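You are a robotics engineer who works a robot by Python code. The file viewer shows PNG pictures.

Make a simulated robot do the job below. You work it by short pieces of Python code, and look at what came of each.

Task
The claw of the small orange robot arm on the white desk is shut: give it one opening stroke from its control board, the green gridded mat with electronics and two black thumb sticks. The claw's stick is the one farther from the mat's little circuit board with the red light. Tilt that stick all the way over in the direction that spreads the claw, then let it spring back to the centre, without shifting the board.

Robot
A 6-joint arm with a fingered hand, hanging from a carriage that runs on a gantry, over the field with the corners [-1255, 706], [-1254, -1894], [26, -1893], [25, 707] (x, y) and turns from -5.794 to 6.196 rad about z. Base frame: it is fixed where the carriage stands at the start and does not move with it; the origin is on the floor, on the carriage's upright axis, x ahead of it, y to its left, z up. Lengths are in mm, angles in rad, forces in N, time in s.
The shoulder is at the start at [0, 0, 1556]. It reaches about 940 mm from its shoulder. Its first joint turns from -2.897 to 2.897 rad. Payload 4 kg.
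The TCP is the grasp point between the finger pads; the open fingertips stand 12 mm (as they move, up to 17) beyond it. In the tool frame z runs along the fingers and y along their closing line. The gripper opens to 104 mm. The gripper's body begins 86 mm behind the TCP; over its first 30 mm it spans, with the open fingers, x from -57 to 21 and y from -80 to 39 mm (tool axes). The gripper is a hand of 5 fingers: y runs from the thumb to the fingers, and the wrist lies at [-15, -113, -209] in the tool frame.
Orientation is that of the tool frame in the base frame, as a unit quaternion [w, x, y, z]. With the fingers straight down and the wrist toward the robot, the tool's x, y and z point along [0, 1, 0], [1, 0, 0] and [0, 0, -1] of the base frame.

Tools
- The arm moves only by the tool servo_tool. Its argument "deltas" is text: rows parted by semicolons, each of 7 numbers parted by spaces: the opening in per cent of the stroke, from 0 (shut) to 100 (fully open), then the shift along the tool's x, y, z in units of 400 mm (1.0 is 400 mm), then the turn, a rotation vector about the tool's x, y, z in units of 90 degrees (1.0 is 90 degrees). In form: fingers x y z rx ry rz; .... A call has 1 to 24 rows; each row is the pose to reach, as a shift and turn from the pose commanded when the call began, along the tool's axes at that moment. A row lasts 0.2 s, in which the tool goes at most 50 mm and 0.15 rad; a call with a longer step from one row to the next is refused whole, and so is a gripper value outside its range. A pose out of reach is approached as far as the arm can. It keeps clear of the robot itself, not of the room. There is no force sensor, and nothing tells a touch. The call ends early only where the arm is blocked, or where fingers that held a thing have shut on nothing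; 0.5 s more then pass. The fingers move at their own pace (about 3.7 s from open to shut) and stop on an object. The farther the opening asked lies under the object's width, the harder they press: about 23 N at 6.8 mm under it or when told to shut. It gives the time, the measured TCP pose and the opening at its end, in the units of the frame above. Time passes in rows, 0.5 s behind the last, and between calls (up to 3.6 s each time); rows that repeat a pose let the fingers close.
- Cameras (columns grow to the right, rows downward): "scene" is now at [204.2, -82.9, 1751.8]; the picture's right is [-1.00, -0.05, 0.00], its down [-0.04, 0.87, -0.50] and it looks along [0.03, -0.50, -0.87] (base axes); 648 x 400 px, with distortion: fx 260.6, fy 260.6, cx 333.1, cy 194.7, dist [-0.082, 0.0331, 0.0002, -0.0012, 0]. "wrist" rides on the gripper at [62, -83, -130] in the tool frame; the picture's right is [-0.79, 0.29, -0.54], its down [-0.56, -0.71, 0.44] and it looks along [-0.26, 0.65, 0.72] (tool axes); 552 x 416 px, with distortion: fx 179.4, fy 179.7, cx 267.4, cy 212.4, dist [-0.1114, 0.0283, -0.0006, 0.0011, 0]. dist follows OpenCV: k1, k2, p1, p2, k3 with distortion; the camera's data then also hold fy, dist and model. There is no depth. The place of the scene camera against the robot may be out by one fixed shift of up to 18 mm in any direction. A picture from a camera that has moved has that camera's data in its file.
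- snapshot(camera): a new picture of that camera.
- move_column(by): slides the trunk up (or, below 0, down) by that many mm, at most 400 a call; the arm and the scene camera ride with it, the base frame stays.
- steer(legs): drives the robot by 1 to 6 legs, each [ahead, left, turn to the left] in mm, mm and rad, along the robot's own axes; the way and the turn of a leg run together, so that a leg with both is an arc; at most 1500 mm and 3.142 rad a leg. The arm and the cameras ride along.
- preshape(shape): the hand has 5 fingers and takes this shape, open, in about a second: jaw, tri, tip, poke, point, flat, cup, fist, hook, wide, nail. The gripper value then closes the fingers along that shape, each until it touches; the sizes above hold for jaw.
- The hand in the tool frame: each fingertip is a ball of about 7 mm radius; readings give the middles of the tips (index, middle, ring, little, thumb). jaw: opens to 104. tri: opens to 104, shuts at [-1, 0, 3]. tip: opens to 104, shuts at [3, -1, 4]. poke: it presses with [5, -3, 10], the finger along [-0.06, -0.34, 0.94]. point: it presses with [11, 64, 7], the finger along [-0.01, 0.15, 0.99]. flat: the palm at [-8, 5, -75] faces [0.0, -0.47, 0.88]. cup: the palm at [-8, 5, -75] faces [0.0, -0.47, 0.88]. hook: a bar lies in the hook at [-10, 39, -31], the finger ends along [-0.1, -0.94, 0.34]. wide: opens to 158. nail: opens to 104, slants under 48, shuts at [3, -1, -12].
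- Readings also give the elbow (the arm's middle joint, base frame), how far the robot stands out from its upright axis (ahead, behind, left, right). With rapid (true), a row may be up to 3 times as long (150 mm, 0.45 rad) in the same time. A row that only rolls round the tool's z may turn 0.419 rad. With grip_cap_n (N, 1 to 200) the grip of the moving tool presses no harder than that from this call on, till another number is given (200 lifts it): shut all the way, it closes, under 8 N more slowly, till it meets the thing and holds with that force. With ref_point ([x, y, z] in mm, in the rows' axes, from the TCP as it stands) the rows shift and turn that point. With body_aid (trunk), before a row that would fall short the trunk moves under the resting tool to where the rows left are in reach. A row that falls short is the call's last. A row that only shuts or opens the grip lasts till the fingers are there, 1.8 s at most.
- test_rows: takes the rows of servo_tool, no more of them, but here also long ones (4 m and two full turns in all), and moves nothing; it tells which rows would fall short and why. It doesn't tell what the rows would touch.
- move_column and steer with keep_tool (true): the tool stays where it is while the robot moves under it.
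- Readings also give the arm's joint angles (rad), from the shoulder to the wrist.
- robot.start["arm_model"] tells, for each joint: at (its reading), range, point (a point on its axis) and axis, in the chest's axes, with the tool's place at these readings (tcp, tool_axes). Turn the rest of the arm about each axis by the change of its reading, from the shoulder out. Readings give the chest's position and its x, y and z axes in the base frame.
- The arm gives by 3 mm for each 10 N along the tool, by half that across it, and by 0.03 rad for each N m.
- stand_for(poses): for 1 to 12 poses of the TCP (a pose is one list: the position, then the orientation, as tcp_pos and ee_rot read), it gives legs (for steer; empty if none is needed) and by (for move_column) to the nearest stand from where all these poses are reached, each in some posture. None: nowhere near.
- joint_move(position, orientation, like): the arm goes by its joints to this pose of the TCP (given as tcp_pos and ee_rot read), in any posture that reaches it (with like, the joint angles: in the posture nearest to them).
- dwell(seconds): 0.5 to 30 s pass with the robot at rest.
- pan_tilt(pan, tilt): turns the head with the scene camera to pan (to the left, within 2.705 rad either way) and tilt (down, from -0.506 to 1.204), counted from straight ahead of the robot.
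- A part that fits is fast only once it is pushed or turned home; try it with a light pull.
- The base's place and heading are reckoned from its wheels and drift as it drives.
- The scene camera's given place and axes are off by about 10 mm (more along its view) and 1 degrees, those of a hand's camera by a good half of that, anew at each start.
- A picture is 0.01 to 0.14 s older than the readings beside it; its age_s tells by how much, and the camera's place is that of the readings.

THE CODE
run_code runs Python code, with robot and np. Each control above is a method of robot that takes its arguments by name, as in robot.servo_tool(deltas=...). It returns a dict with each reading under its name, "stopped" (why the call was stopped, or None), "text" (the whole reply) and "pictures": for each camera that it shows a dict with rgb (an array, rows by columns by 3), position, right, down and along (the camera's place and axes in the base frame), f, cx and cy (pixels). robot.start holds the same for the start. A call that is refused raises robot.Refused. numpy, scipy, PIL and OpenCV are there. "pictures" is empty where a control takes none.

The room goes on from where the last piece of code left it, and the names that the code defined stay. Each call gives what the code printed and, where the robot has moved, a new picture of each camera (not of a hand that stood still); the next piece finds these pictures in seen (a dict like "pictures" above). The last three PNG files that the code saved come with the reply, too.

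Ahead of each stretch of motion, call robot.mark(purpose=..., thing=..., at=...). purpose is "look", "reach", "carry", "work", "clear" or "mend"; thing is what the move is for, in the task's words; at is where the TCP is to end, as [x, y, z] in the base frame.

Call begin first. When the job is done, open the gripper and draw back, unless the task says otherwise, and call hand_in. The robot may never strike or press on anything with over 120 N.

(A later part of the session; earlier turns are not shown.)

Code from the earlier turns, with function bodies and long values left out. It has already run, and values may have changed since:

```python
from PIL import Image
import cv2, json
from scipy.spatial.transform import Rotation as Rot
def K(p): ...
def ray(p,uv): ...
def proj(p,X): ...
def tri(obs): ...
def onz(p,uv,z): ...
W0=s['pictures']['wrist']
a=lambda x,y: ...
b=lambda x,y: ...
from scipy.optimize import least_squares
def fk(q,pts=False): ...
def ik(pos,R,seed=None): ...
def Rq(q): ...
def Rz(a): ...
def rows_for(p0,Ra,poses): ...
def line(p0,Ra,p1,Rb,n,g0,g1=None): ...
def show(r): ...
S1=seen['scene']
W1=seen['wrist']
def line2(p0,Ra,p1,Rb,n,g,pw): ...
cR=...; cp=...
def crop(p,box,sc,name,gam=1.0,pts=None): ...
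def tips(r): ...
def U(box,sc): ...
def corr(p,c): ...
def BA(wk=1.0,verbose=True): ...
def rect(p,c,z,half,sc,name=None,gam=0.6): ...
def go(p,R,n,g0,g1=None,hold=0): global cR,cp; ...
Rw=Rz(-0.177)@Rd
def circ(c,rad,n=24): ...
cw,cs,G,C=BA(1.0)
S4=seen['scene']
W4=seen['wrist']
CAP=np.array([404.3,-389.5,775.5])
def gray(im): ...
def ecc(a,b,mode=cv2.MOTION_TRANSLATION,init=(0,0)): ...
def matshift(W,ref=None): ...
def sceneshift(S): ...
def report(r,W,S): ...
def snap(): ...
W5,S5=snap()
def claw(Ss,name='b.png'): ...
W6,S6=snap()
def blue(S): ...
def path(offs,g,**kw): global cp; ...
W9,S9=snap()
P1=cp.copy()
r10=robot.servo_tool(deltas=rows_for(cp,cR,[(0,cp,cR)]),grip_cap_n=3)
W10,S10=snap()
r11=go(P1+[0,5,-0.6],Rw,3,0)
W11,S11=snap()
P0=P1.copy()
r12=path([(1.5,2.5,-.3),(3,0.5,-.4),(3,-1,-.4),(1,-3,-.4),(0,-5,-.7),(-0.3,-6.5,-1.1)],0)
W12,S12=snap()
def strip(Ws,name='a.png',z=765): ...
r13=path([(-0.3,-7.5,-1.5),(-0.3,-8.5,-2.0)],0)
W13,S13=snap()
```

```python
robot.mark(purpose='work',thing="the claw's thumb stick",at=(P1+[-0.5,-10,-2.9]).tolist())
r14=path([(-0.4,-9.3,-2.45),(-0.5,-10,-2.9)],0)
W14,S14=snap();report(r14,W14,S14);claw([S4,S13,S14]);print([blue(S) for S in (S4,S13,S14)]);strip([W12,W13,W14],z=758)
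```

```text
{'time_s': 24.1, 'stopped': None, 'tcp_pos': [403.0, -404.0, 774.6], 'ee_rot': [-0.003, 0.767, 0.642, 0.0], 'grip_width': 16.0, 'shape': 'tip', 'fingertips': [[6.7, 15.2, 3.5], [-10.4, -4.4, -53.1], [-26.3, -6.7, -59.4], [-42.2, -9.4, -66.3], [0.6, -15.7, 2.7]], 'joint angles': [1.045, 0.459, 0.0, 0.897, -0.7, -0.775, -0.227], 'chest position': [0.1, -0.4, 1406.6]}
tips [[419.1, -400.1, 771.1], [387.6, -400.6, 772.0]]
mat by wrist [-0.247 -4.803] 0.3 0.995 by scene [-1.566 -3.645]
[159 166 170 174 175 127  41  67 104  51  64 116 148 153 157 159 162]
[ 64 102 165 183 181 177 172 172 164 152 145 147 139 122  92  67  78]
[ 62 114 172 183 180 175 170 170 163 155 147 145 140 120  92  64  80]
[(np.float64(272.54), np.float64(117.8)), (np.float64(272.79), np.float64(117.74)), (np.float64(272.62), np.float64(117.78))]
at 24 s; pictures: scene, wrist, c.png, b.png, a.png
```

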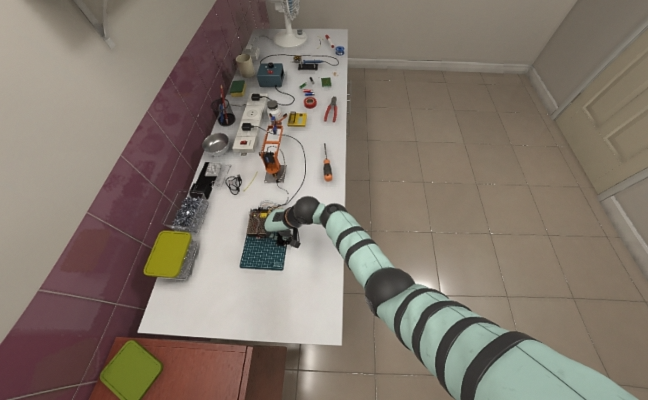

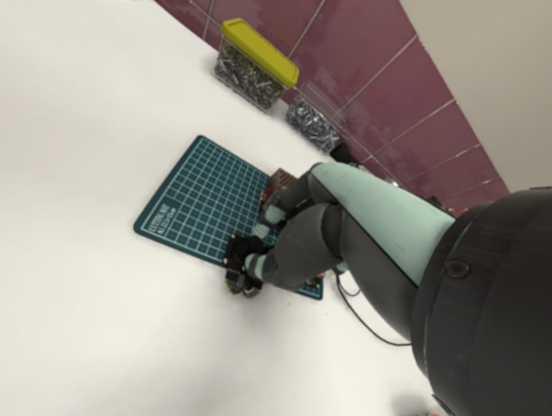

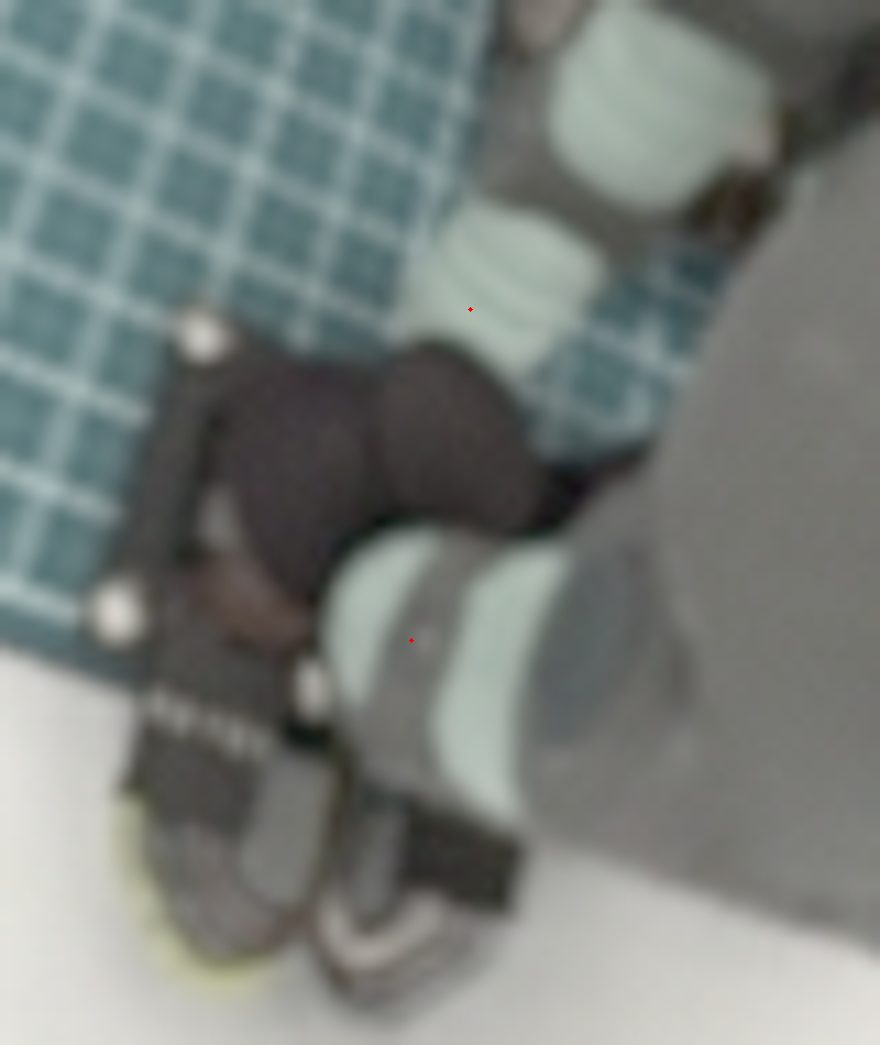

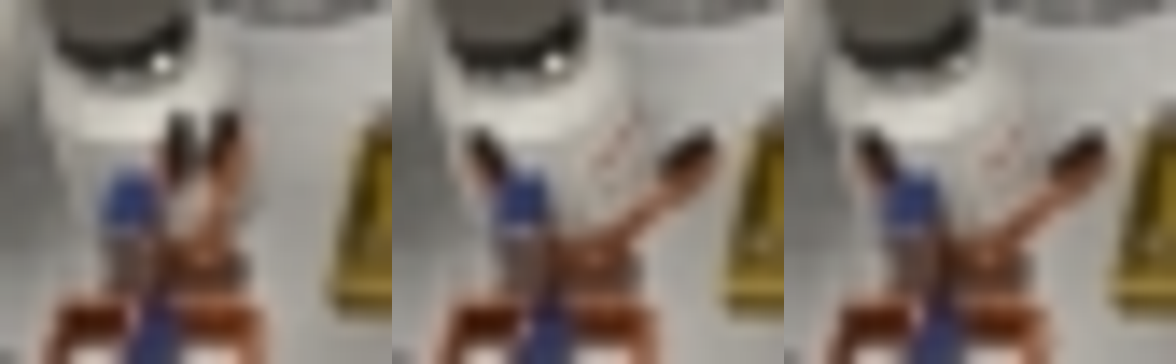

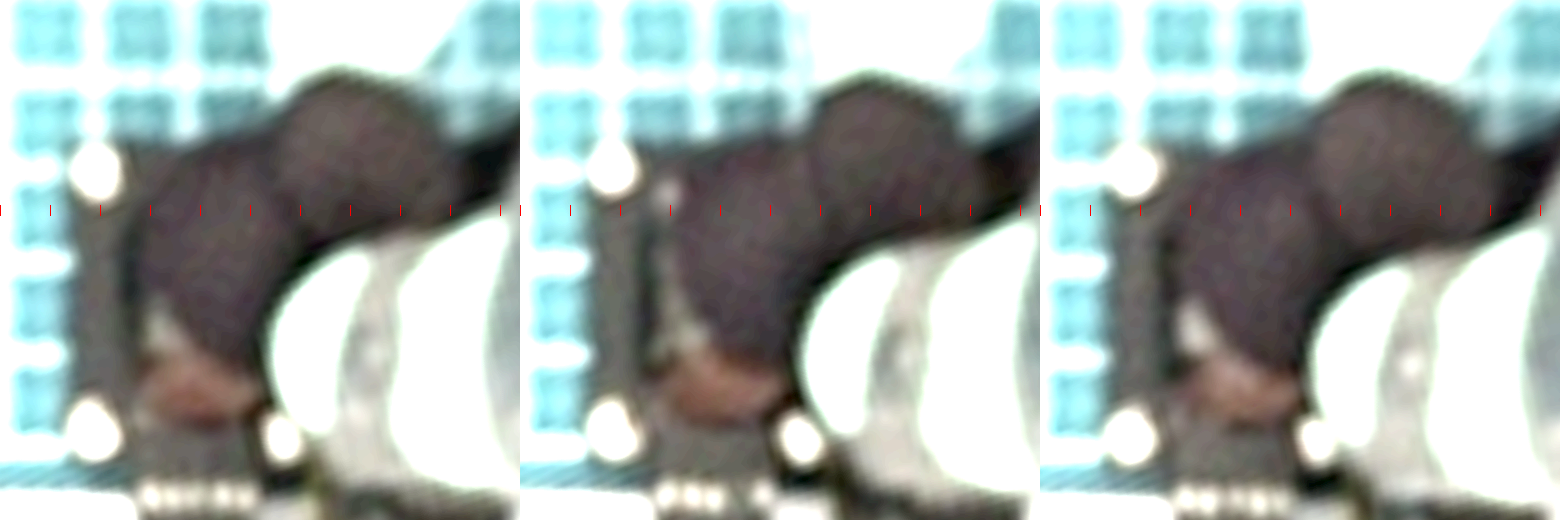

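```python
W14b,S14b=seen['wrist'],seen['scene']
print(matshift(W14b),sceneshift(S14b),blue(S14b))
def enh(W,box,sc):
    A=W['rgb'].astype(float);A=A/np.median(A[250:300,100:150])*200
    A=(np.clip(A/90,0,1)**0.8*255).astype(np.uint8)
    return crop({'rgb':A},box,sc,None)
bx=(222,228,272,272)
Image.fromarray(np.vstack([np.hstack([enh(W,bx,10) for W in (W9,W10,W11)]),np.hstack([enh(W,bx,10) for W in (W12,W13,W14b)])])).save('a.png')
Image.fromarray(np.hstack([crop(S,(230,195,305,280),7,None) for S in (S4,S13,S14b)])).save('b.png')
Image.fromarray(np.hstack([enh(W1,(230,98,260,130),20),enh(W0,(212,136,242,168),20)])).save('c.png')
```

```text
(array([-0.196, -4.918]), np.float32(0.60503685), 0.9945916795227867) [-1.606 -3.816] (np.float64(272.64), np.float64(117.8))
at 24 s; pictures: a.png, b.png, c.png
```

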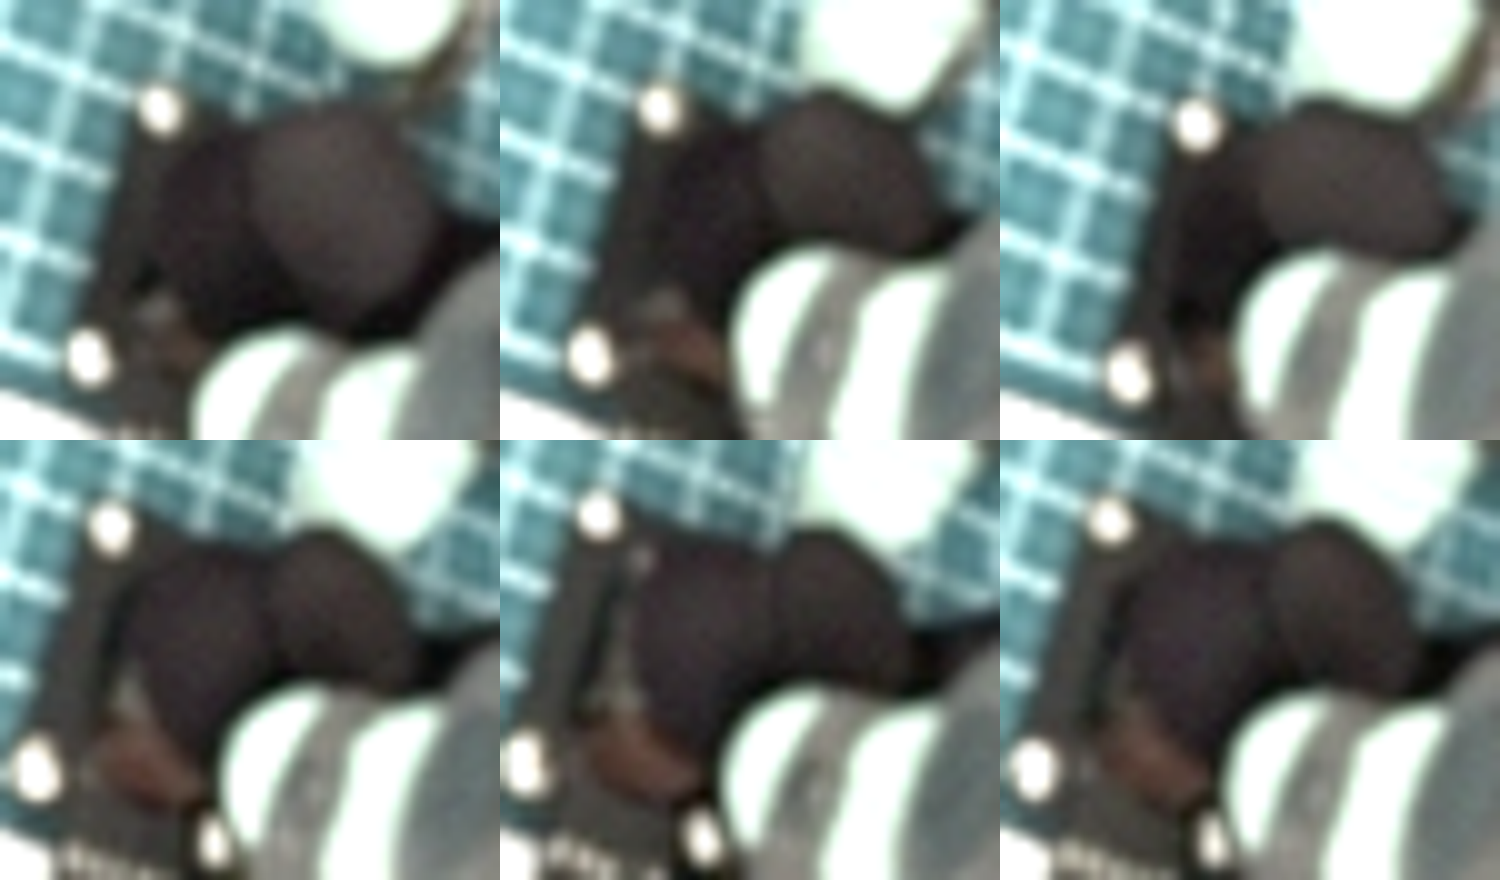

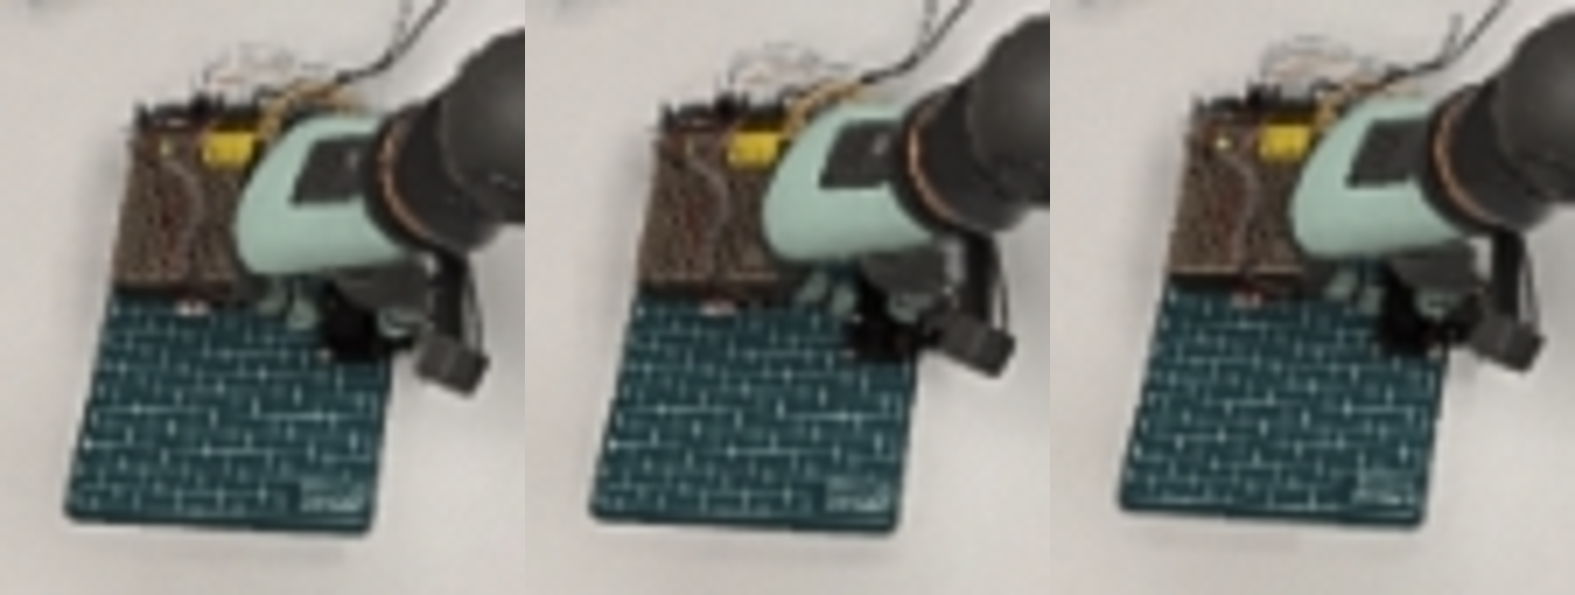

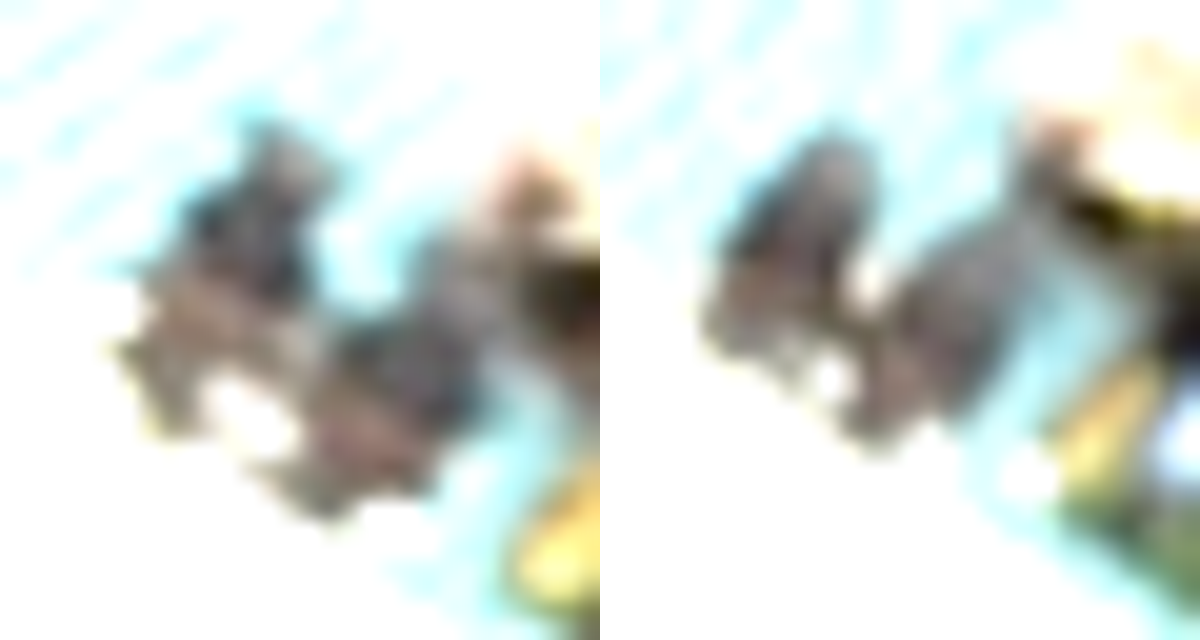

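```python
from scipy.ndimage import map_coordinates,gaussian_filter
# reference camera: W4 placed so the mat agrees with the fit
ref=corr(W4,cw);ref['position']=ref['position']+[1.0,-0.2,0]
gx,gy=np.meshgrid(np.arange(380,545,1.),np.arange(-372,-285,1.));PM=np.stack([gx.ravel(),gy.ravel(),np.full(gx.size,743.4)],1)
def samp(g,uv): return map_coordinates(g,[uv[:,1],uv[:,0]],order=1,mode='nearest')
def nrm(v): return (v-v.mean())/v.std()
def boardcam(W):
    d,_,_=matshift(W);p=corr(W,cw);p['position']=p['position']-np.r_[d,0];x=np.zeros(6)
    for sg in (1.5,0.7):
        t=nrm(samp(gaussian_filter(gray(W4['rgb']),sg),proj(ref,PM)));g=gaussian_filter(gray(W['rgb']),sg).astype(float)
        x=least_squares(lambda x:nrm(samp(g,proj(corr(p,x),PM)))-t,x,x_scale=[1,1,1,.005,.005,.005]).x
    return corr(p,x)
WS={'4':W4,'5':W5,'6':W6,'9':W9,'10':W10,'11':W11,'12':W12,'13':W13,'14':W14,'14b':W14b}
BC={k:boardcam(W) for k,W in WS.items()}
Bm=lambda p:np.stack([p['right'],p['down'],p['along']],1)
loc=Bm(BC['10']).T@(np.array([404.8,-390,773.5])-BC['10']['position'])
for k,p in BC.items(): print(k,'pinch point in board frame',p['position']+Bm(p)@loc,'rot deg',np.degrees(Rot.from_matrix(Bm(p)@Bm(BC['10']).T).as_rotvec()))
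def overlay(k,ty,tx=0,zp=755,zc=775,rd=13,zd=758):
    im=enh(WS[k],bx,10).copy();R=Rot.from_euler('xy',[np.radians(ty),np.radians(tx)]).as_matrix();pv=np.array([404.8,-389.3,zp])
    for c,rad,col in(([0,0,zc-zp],9.7,(255,0,0)),([0,0,zd-zp],rd,(0,255,0))):
        for u,v in proj(BC[k],pv+circ(c,rad,32)@R.T): cv2.circle(im,(int((u-bx[0]+.5)*10),int((v-bx[1]+.5)*10)),1,col,-1)
    return im
Image.fromarray(np.vstack([np.hstack([overlay('9',0),overlay('10',1,2),overlay('11',-11,2)]),np.hstack([overlay('12',18,2),overlay('13',24,2),overlay('14b',18,2)])])).save('a.png')
```

```text
4 pinch point in board frame [ 404.401 -390.459  773.421] rot deg [ 0.034 -0.024  0.046]
5 pinch point in board frame [ 413.797 -390.591  774.651] rot deg [-0.117  0.085  0.003]
6 pinch point in board frame [ 416.772 -391.541  775.426] rot deg [-0.076  0.096 -0.032]
9 pinch point in board frame [ 404.965 -390.041  773.44 ] rot deg [0.008 0.03  0.018]
10 pinch point in board frame [ 404.793 -390.02   773.505] rot deg [0. 0. 0.]
11 pinch point in board frame [ 404.939 -385.538  773.504] rot deg [-0.071 -0.017 -0.038]
12 pinch point in board frame [ 404.973 -396.334  772.213] rot deg [ 0.053 -0.128 -0.009]
13 pinch point in board frame [ 404.966 -398.046  771.562] rot deg [ 0.066 -0.148  0.004]
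14 pinch point in board frame [ 404.984 -396.969  770.477] rot deg [ 0.107 -0.078  0.325]
14b pinch point in board frame [ 405.415 -396.965  770.703] rot deg [ 0.004 -0.006  0.621]
at 24 s; pictures: a.png
```

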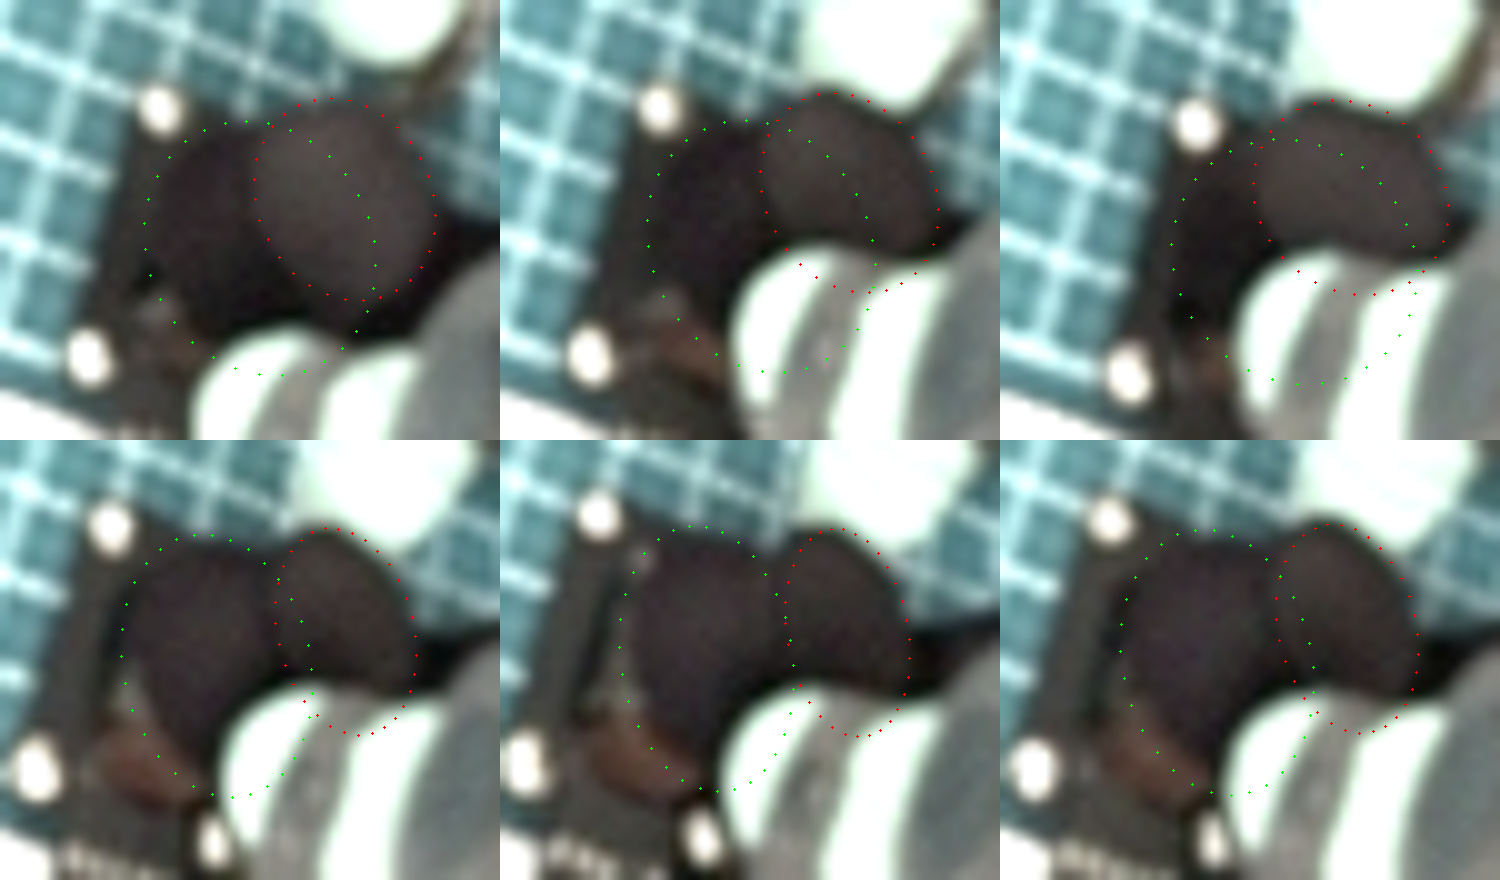

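```python
W15,S15=snap();print(matshift(W15),sceneshift(S15),blue(S15))
WS['15']=W15;BC['15']=boardcam(W15)
p=BC['15'];print(p['position']+Bm(p)@loc,np.degrees(Rot.from_matrix(Bm(p)@Bm(BC['10']).T).as_rotvec()))
bx2=(226,231,270,267)
Image.fromarray(np.vstack([np.hstack([enh(WS[k],bx2,18) for k in ('9','12')]),np.hstack([enh(WS[k],bx2,18) for k in ('13','15')])])).save('a.png')
Image.fromarray(np.hstack([crop(S,(255,170,310,225),9,None) for S in (S4,S13,S15)])).save('b.png')
Image.fromarray(np.vstack([np.hstack([enh(WS[k],(224,238,268,274),18) for k in ('5','6')]),np.hstack([enh(WS[k],bx2,18) for k in ('10','11')])])).save('c.png')
```

```text
(array([-0.276, -4.741]), np.float32(0.6189597), 0.9943183834285337) [-1.685 -3.814] (np.float64(272.72), np.float64(117.74))
[ 405.507 -397.031  770.592] [ 0.016 -0.059  0.63 ]
at 24 s; pictures: a.png, b.png, c.png
```

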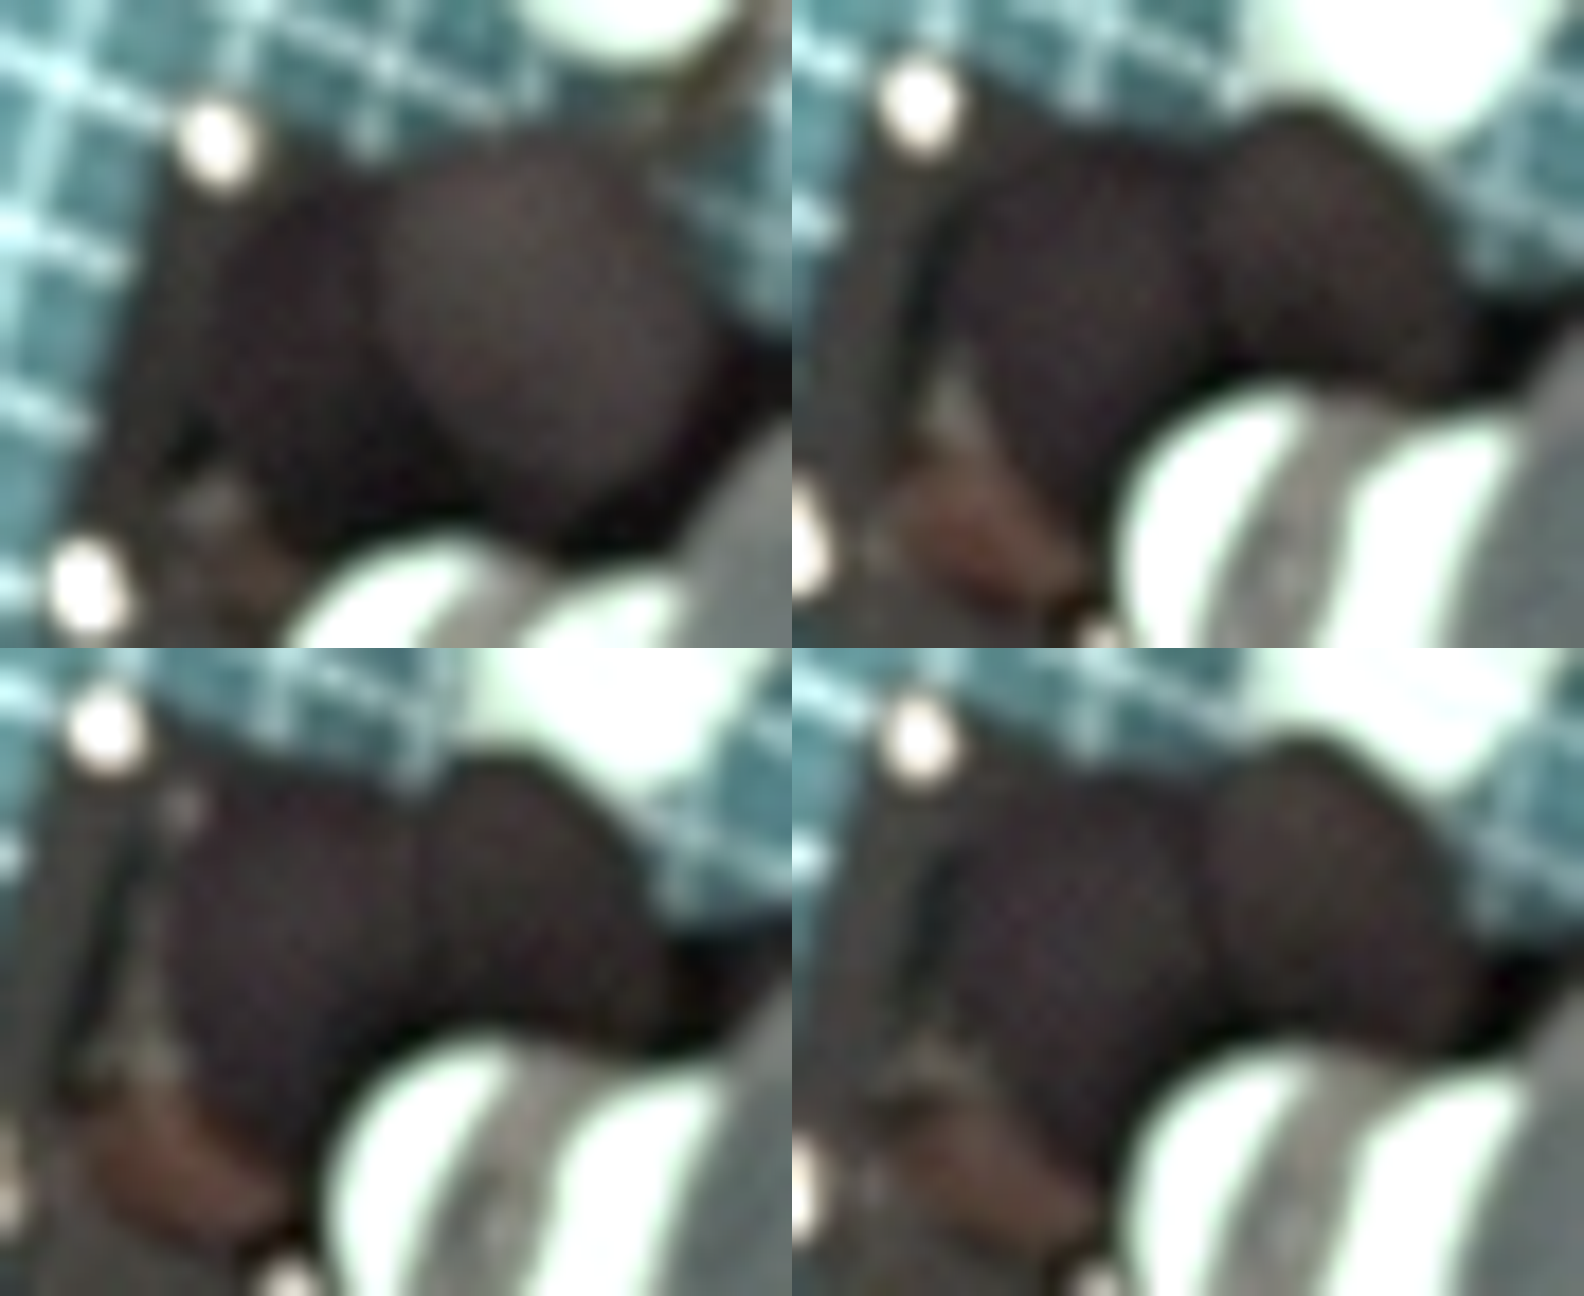

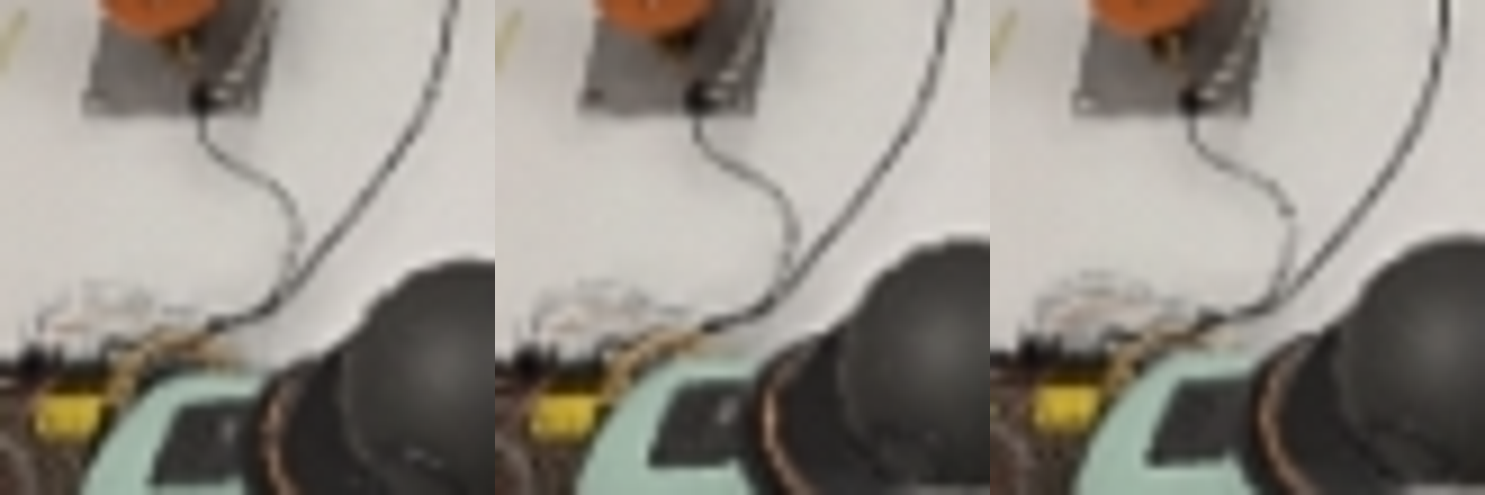

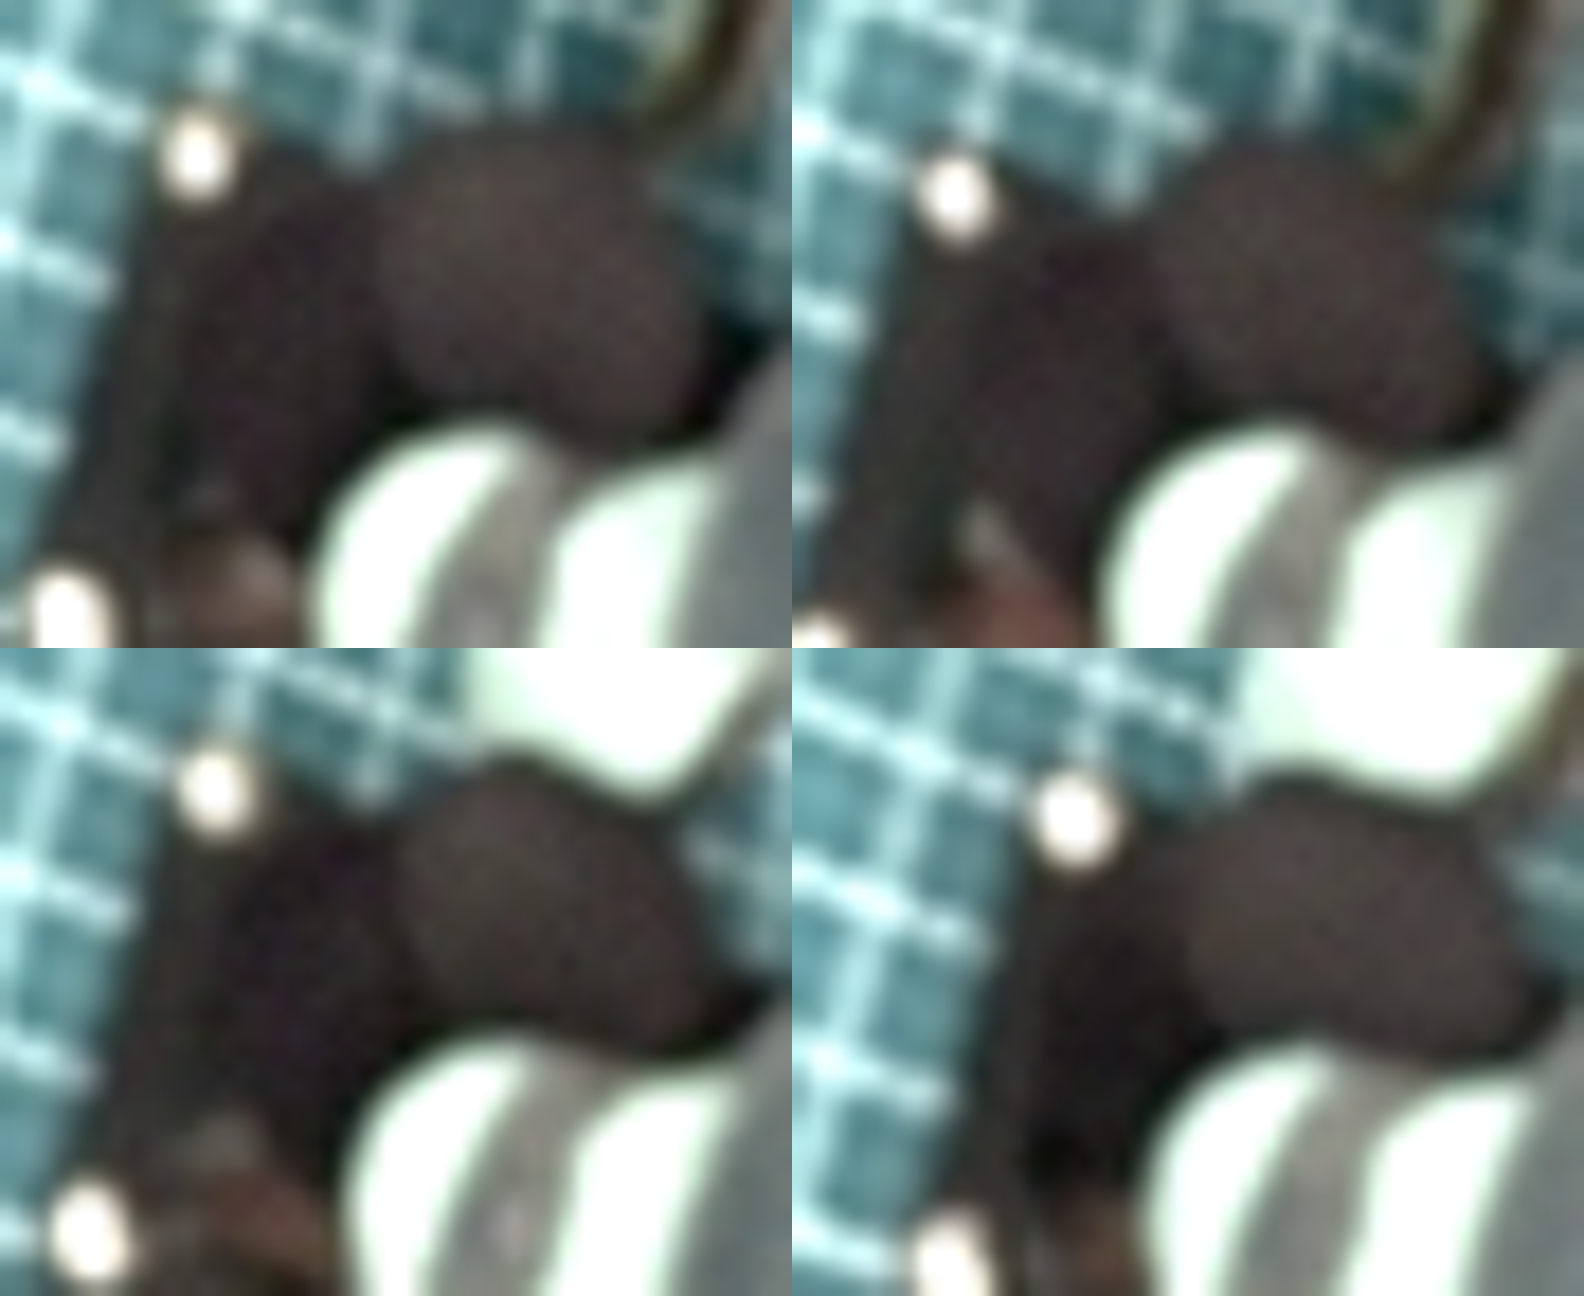

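```python
ue=U((226,231),18)
E={'9':((0,0),[(380,270),(395,200),(450,150),(530,130),(620,170),(680,250),(712,340),(690,430),(620,490),(480,450),(410,370)],[(205,370),(225,280),(290,210),(240,470),(300,545)]),
'12':((792,0),[(1195,215),(1225,140),(1300,100),(1380,145),(1440,220),(1472,310),(1460,370),(1220,310)],[(945,285),(965,210),(1020,150),(975,380),(1030,475),(1090,540)]),
'13':((0,648),[(415,860),(440,780),(510,750),(590,805),(645,900),(668,990),(425,950)],[(165,930),(185,850),(230,785),(180,1030),(230,1120),(300,1185)]),
'15':((792,648),[(1195,850),(1230,770),(1305,735),(1385,785),(1445,870),(1475,965),(1215,950)],[(945,940),(975,840),(1050,785),(970,1040),(1030,1130),(1095,1185)]),
'11':((792,648),[(1185,930),(1215,830),(1300,768),(1420,800),(1500,880),(1535,980),(1220,1010)],[]),
'10':((0,648),[(392,880),(420,805),(520,752),(620,795),(690,880),(722,980),(420,985)],[(210,1020),(235,920),(255,1120)])}
ek=[k for k in E if k!='9']
RY={k:[[ray(BC[k],ue(x-E[k][0][0],y-E[k][0][1])) for x,y in E[k][j]] for j in (1,2)] for k in E}
def fe(x,zp=None):
    px,py,pz,zc,rc,zd,rd,th=x[:8];res=[]
    if zp is not None: res.append((pz-zp)*10)
    for k in E:
        ang=[0,0] if k=='9' else x[8+2*ek.index(k):10+2*ek.index(k)]
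        R=Rot.from_euler('xy',np.radians(ang)).as_matrix();pv=np.array([px,py,pz])
        for o,d in RY[k][0]:   # cap as flat spheroid
            sc=np.array([1,1,rc/th]);o2=(R.T@(o-pv)-[0,0,zc-pz])*sc;d2=(R.T@d)*sc
            res.append(np.linalg.norm(np.cross(o2,d2/np.linalg.norm(d2)))-rc)
        for o,d in RY[k][1]:
            o2=R.T@(o-pv);d2=R.T@d;q=o2+d2*(zd-pz-o2[2])/d2[2];res.append(np.hypot(q[0],q[1])-rd)
    res+=[(zc-775.3)/4,(th-2.5)/5]
    return np.array(res)
x0=np.r_[404.8,-389.3,755,775,9.7,758,12.5,2.5,18,2,24,2,17,2,-11,2,1,2]
for zp in (None,752,754,756,758):
    o=least_squares(fe,x0,kwargs={'zp':zp});print(zp,o.x[:8].round(1),dict(zip(ek,o.x[8:].reshape(-1,2).round(1).tolist())),np.sqrt(np.mean(o.fun**2)).round(3))
```

```text
None [ 403.5 -388.4  756.2  776.8    9.4  761.6   11.9    0.9] {'12': [14.6, 4.8], '13': [19.7, 3.7], '15': [14.2, 4.5], '11': [-9.7, 4.8], '10': [0.2, 4.8]} 0.443
752 [ 405.1 -389.8  752.   773.6    9.6  758.1   12.2    0.5] {'12': [14.0, 4.7], '13': [18.8, 3.6], '15': [13.5, 4.5], '11': [-9.1, 4.6], '10': [0.3, 4.7]} 0.453
754 [ 404.3 -389.2  754.   775.1    9.5  759.8   12.1    0.6] {'12': [14.3, 4.7], '13': [19.2, 3.6], '15': [13.9, 4.5], '11': [-9.4, 4.7], '10': [0.2, 4.7]} 0.444
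756 [ 403.6 -388.5  756.   776.6    9.4  761.5   11.9    0.9] {'12': [14.6, 4.8], '13': [19.7, 3.7], '15': [14.2, 4.5], '11': [-9.7, 4.8], '10': [0.2, 4.8]} 0.44
758 [ 402.8 -387.8  758.   778.1    9.3  763.1   11.8    1.2] {'12': [15.0, 4.9], '13': [20.2, 3.8], '15': [14.6, 4.6], '11': [-10.0, 5.0], '10': [0.1, 4.9]} 0.443
at 24 s; pictures: none, as the robot has not moved
```

```python
for n,rr in (('10',r10),('11',r11),('12',r12),('13',r13),('14',r14)):
    p,R=fk(np.array(rr['joint angles']));print(n,p+rr['chest position'],np.degrees(Rot.from_matrix(R@Rw.T).as_rotvec()))
def scenemat(S,Sref=None):
    Sref=S4 if Sref is None else Sref
    pa=corr(S4,cs);A=dict(pa,rgb=Sref['rgb']);B=dict(pa,rgb=S['rgb']);out=[]
    def al(P,full):
        ga=gaussian_filter(gray(A['rgb']),1.0).astype(float);gb=gaussian_filter(gray(B['rgb']),1.0).astype(float);t=nrm(samp(ga,proj(pa,P)));c=np.array([462,-404,0.])
        def f(x):
            Q=(P-c)@Rz(x[2]*full).T+c+[x[0],x[1],0];return np.r_[nrm(samp(gb,proj(pa,Q)))-t,x[2]*1e-3]
        x=least_squares(f,np.zeros(3),x_scale=[1,1,.01]).x;return np.r_[x[:2],np.degrees(x[2])]
    def grid(x0,x1,y0,y1): 
        gx,gy=np.meshgrid(np.arange(x0,x1,2.),np.arange(y0,y1,2.));return np.stack([gx.ravel(),gy.ravel(),np.full(gx.size,743.)],1)
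    return al(np.r_[grid(378,555,-360,-278),grid(495,555,-535,-360)],1)-al(grid(580,800,-750,-250),0)
for n,S in (('1',S1),('10',S10),('12',S12),('13',S13),('14',S14),('14b',S14b),('15',S15)): print(n,scenemat(S))
# background motion in wrist pictures
for a_,b_ in (('12','13'),('13','14'),('14','14b'),('14b','15')):
    print(a_,b_,[ecc(WS[a_]['rgb'][y0:y1,x0:x1],WS[b_]['rgb'][y0:y1,x0:x1])[1][:,2].round(2).tolist() for x0,x1,y0,y1 in ((205,300,10,110),(340,440,40,160),(125,215,130,255))])
```

```text
10 [ 403.993 -393.759  777.234] [0.189 0.195 0.117]
11 [ 404.163 -389.525  777.456] [0.143 0.147 0.024]
12 [ 404.27  -400.515  776.589] [0.193 0.081 0.069]
13 [ 404.961 -402.09   776.05 ] [0.225 0.1   0.099]
14 [ 403.939 -403.955  774.975] [0.157 0.109 0.189]
1 [ 0.103 -0.515  0.236]
10 [-0.13   0.022 -0.022]
12 [-0.048 -0.017  0.021]
13 [-0.027 -0.092  0.026]
14 [-2.163 -3.701 -0.667]
14b [-2.26  -3.918 -0.763]
15 [-2.121 -3.813 -0.721]
12 13 [[-0.6200000047683716, -0.9300000071525574], [-0.09000000357627869, -0.6399999856948853], [-1.600000023841858, -0.9800000190734863]]
13 14 [[-0.44999998807907104, -1.6699999570846558], [0.11999999731779099, -1.3799999952316284], [1.559999942779541, -0.25]]
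14 14b [[0.019999999552965164, -0.009999999776482582], [0.0, 0.029999999329447746], [0.07000000029802322, 0.11999999731779099]]
14b 15 [[-0.05999999865889549, 0.0], [-0.019999999552965164, 0.03999999910593033], [-0.10999999940395355, 0.019999999552965164]]
at 24 s; pictures: none, as the robot has not moved
```

```python
Pb=cp.copy();PV=np.array([402.,-392.1,756]);RIM=np.array([403.5,-397.1,775.0])
def Rx(d): return Rot.from_euler('x',np.radians(d)).as_matrix()
def arcpose(D):
    rim=PV+Rx(D)@(RIM-PV)+[0,0,-min(0.4,0.1*D)];R=Rx(1.25*D)
    return rim+R@(Pb-RIM),R@Rw
def arc(Ds):
    global cp,cR
    L=[(0,*arcpose(D)) for D in Ds]
    robot.mark(purpose='work',thing="the claw's thumb stick",at=L[-1][1].tolist())
    r=robot.servo_tool(deltas=rows_for(cp,cR,L));cp,cR=L[-1][1],L[-1][2];show(r);return r
def look(k,ks):
    W,S=snap();WS[k]=W;SS[k]=S
    p=BC[k]=boardcam(W);print('pinch in board',p['position']+Bm(p)@loc,np.degrees(Rot.from_matrix(Bm(p)@Bm(BC['10']).T).as_rotvec()),'mat',scenemat(S),'blue',blue(S))
    ims=[]
    for j in ks+[k]:
        q=dict(BC[j]);A=WS[j]['rgb'].astype(float);A=A/np.median(A[250:300,100:130])*200;q['rgb']=(np.clip(A/90,0,1)**0.8*255).astype(np.uint8)
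        im=rect(q,(407,-394),758,26,10,gam=1).copy()
        for t in range(0,520,50): cv2.line(im,(t,205),(t,215),(255,0,0),1)
        ims.append(im)
    Image.fromarray(np.hstack(ims)).save('a.png');claw([S4,S])
def matshift(W,ref=None):
    A=rect(corr(W4,cw),(415,-325),743.4,42,3,gam=1);B=rect(corr(W,cw),(415,-325),743.4,42,3,gam=1);best=None
    for init in ((0,0),(12,3),(22,6)):
        try: cc,M=ecc(A,B,cv2.MOTION_EUCLIDEAN,init)
        except cv2.error: continue
        if best is None or cc>best[0]: best=(cc,M)
    cc,M=best;c=np.array([126,126,1.]);d=(M@c-c[:2])/3
    return np.array([-d[1],-d[0]]),np.degrees(np.arctan2(M[1,0],M[0,0])),cc
SS={}
print(robot.test_rows(deltas=rows_for(cp,cR,[(0,*arcpose(D)) for D in (5,10,16)]))['text'])
r16=arc([1.3,2.6,3.9,5.2]);look('16',['13','15'])
```

```text
would fall short: row 3 (row 3: the arm is stretched; short by 3.0 mm and 0.122 rad; the last pose is in reach with the trunk moved by -100.0 mm; with body_aid the robot looks for a place from which the rows are in reach)
fingertips at the last pose, as now bent (base frame): [[420.0, -403.0, 767.0], [398.0, -435.0, 816.0], [394.0, -452.0, 818.0], [388.0, -469.0, 819.0], [389.0, -405.0, 768.0]]
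{'time_s': 25.6, 'stopped': None, 'tcp_pos': [404.4, -406.6, 773.7], 'ee_rot': [-0.042, 0.765, 0.642, 0.039], 'grip_width': 16.0, 'shape': 'tip', 'fingertips': [[6.7, 15.2, 3.5], [-10.4, -4.4, -53.1], [-26.3, -6.7, -59.4], [-42.2, -9.4, -66.3], [0.4, -16.2, 3.0]], 'joint angles': [1.08, 0.572, 0.0, 0.681, -0.778, -0.735, -0.185], 'chest position': [0.1, -0.4, 1406.6]}
pinch in board [ 406.561 -397.918  769.316] [ 6.563 -0.569  0.668] mat [-2.183 -3.94  -0.634] blue (np.float64(273.95), np.float64(117.66))
[159 166 170 174 175 127  41  67 104  51  64 116 148 153 157 159 162]
[ 64  91 176 208 203 200 192 190 181 170 163 165 164 165 158 127 125]
at 26 s; pictures: scene, wrist, a.png, b.png
```

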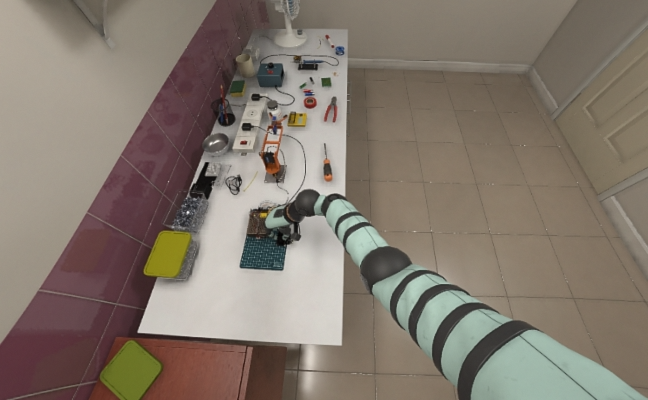

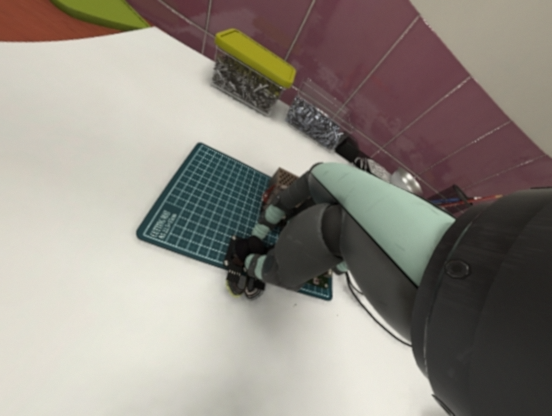

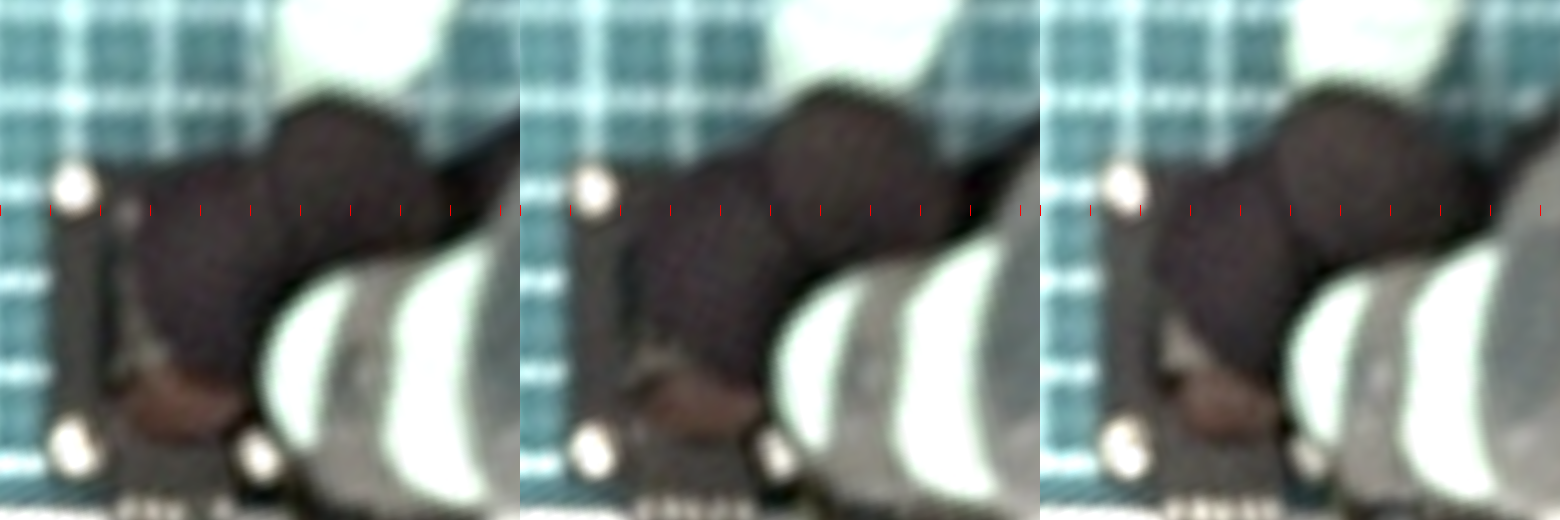

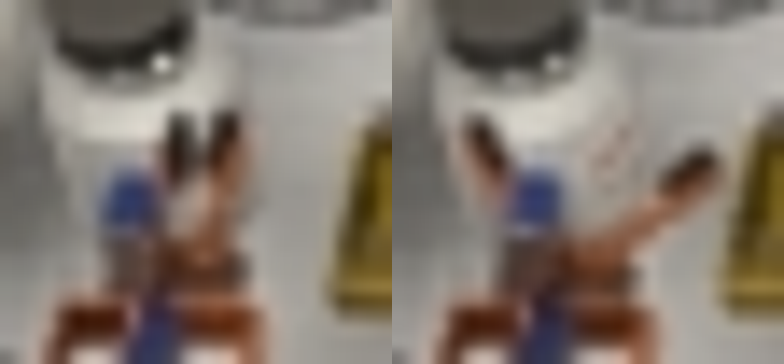

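```python
WS['16b']=seen['wrist'];BC['16b']=boardcam(WS['16b']);print(blue(seen['scene']),scenemat(seen['scene']))
bx3=(224,214,282,284)
Image.fromarray(np.hstack([crop(WS[k],bx3,9,None,0.5) for k in ('13','15','16b')])).save('a.png')
Image.fromarray(np.hstack([enh(WS[k],(226,231,274,271),16) for k in ('16','16b')])).save('b.png')
Image.fromarray(np.hstack([overlay(k,ty,tx,755,775,12.2,759.5) for k,ty,tx in (('13',22,2),('15',16,3),('16b',16,6))])).save('c.png')
```

```text
(np.float64(273.98), np.float64(117.68)) [-2.181 -3.911 -0.635]
at 26 s; pictures: a.png, b.png, c.png
```

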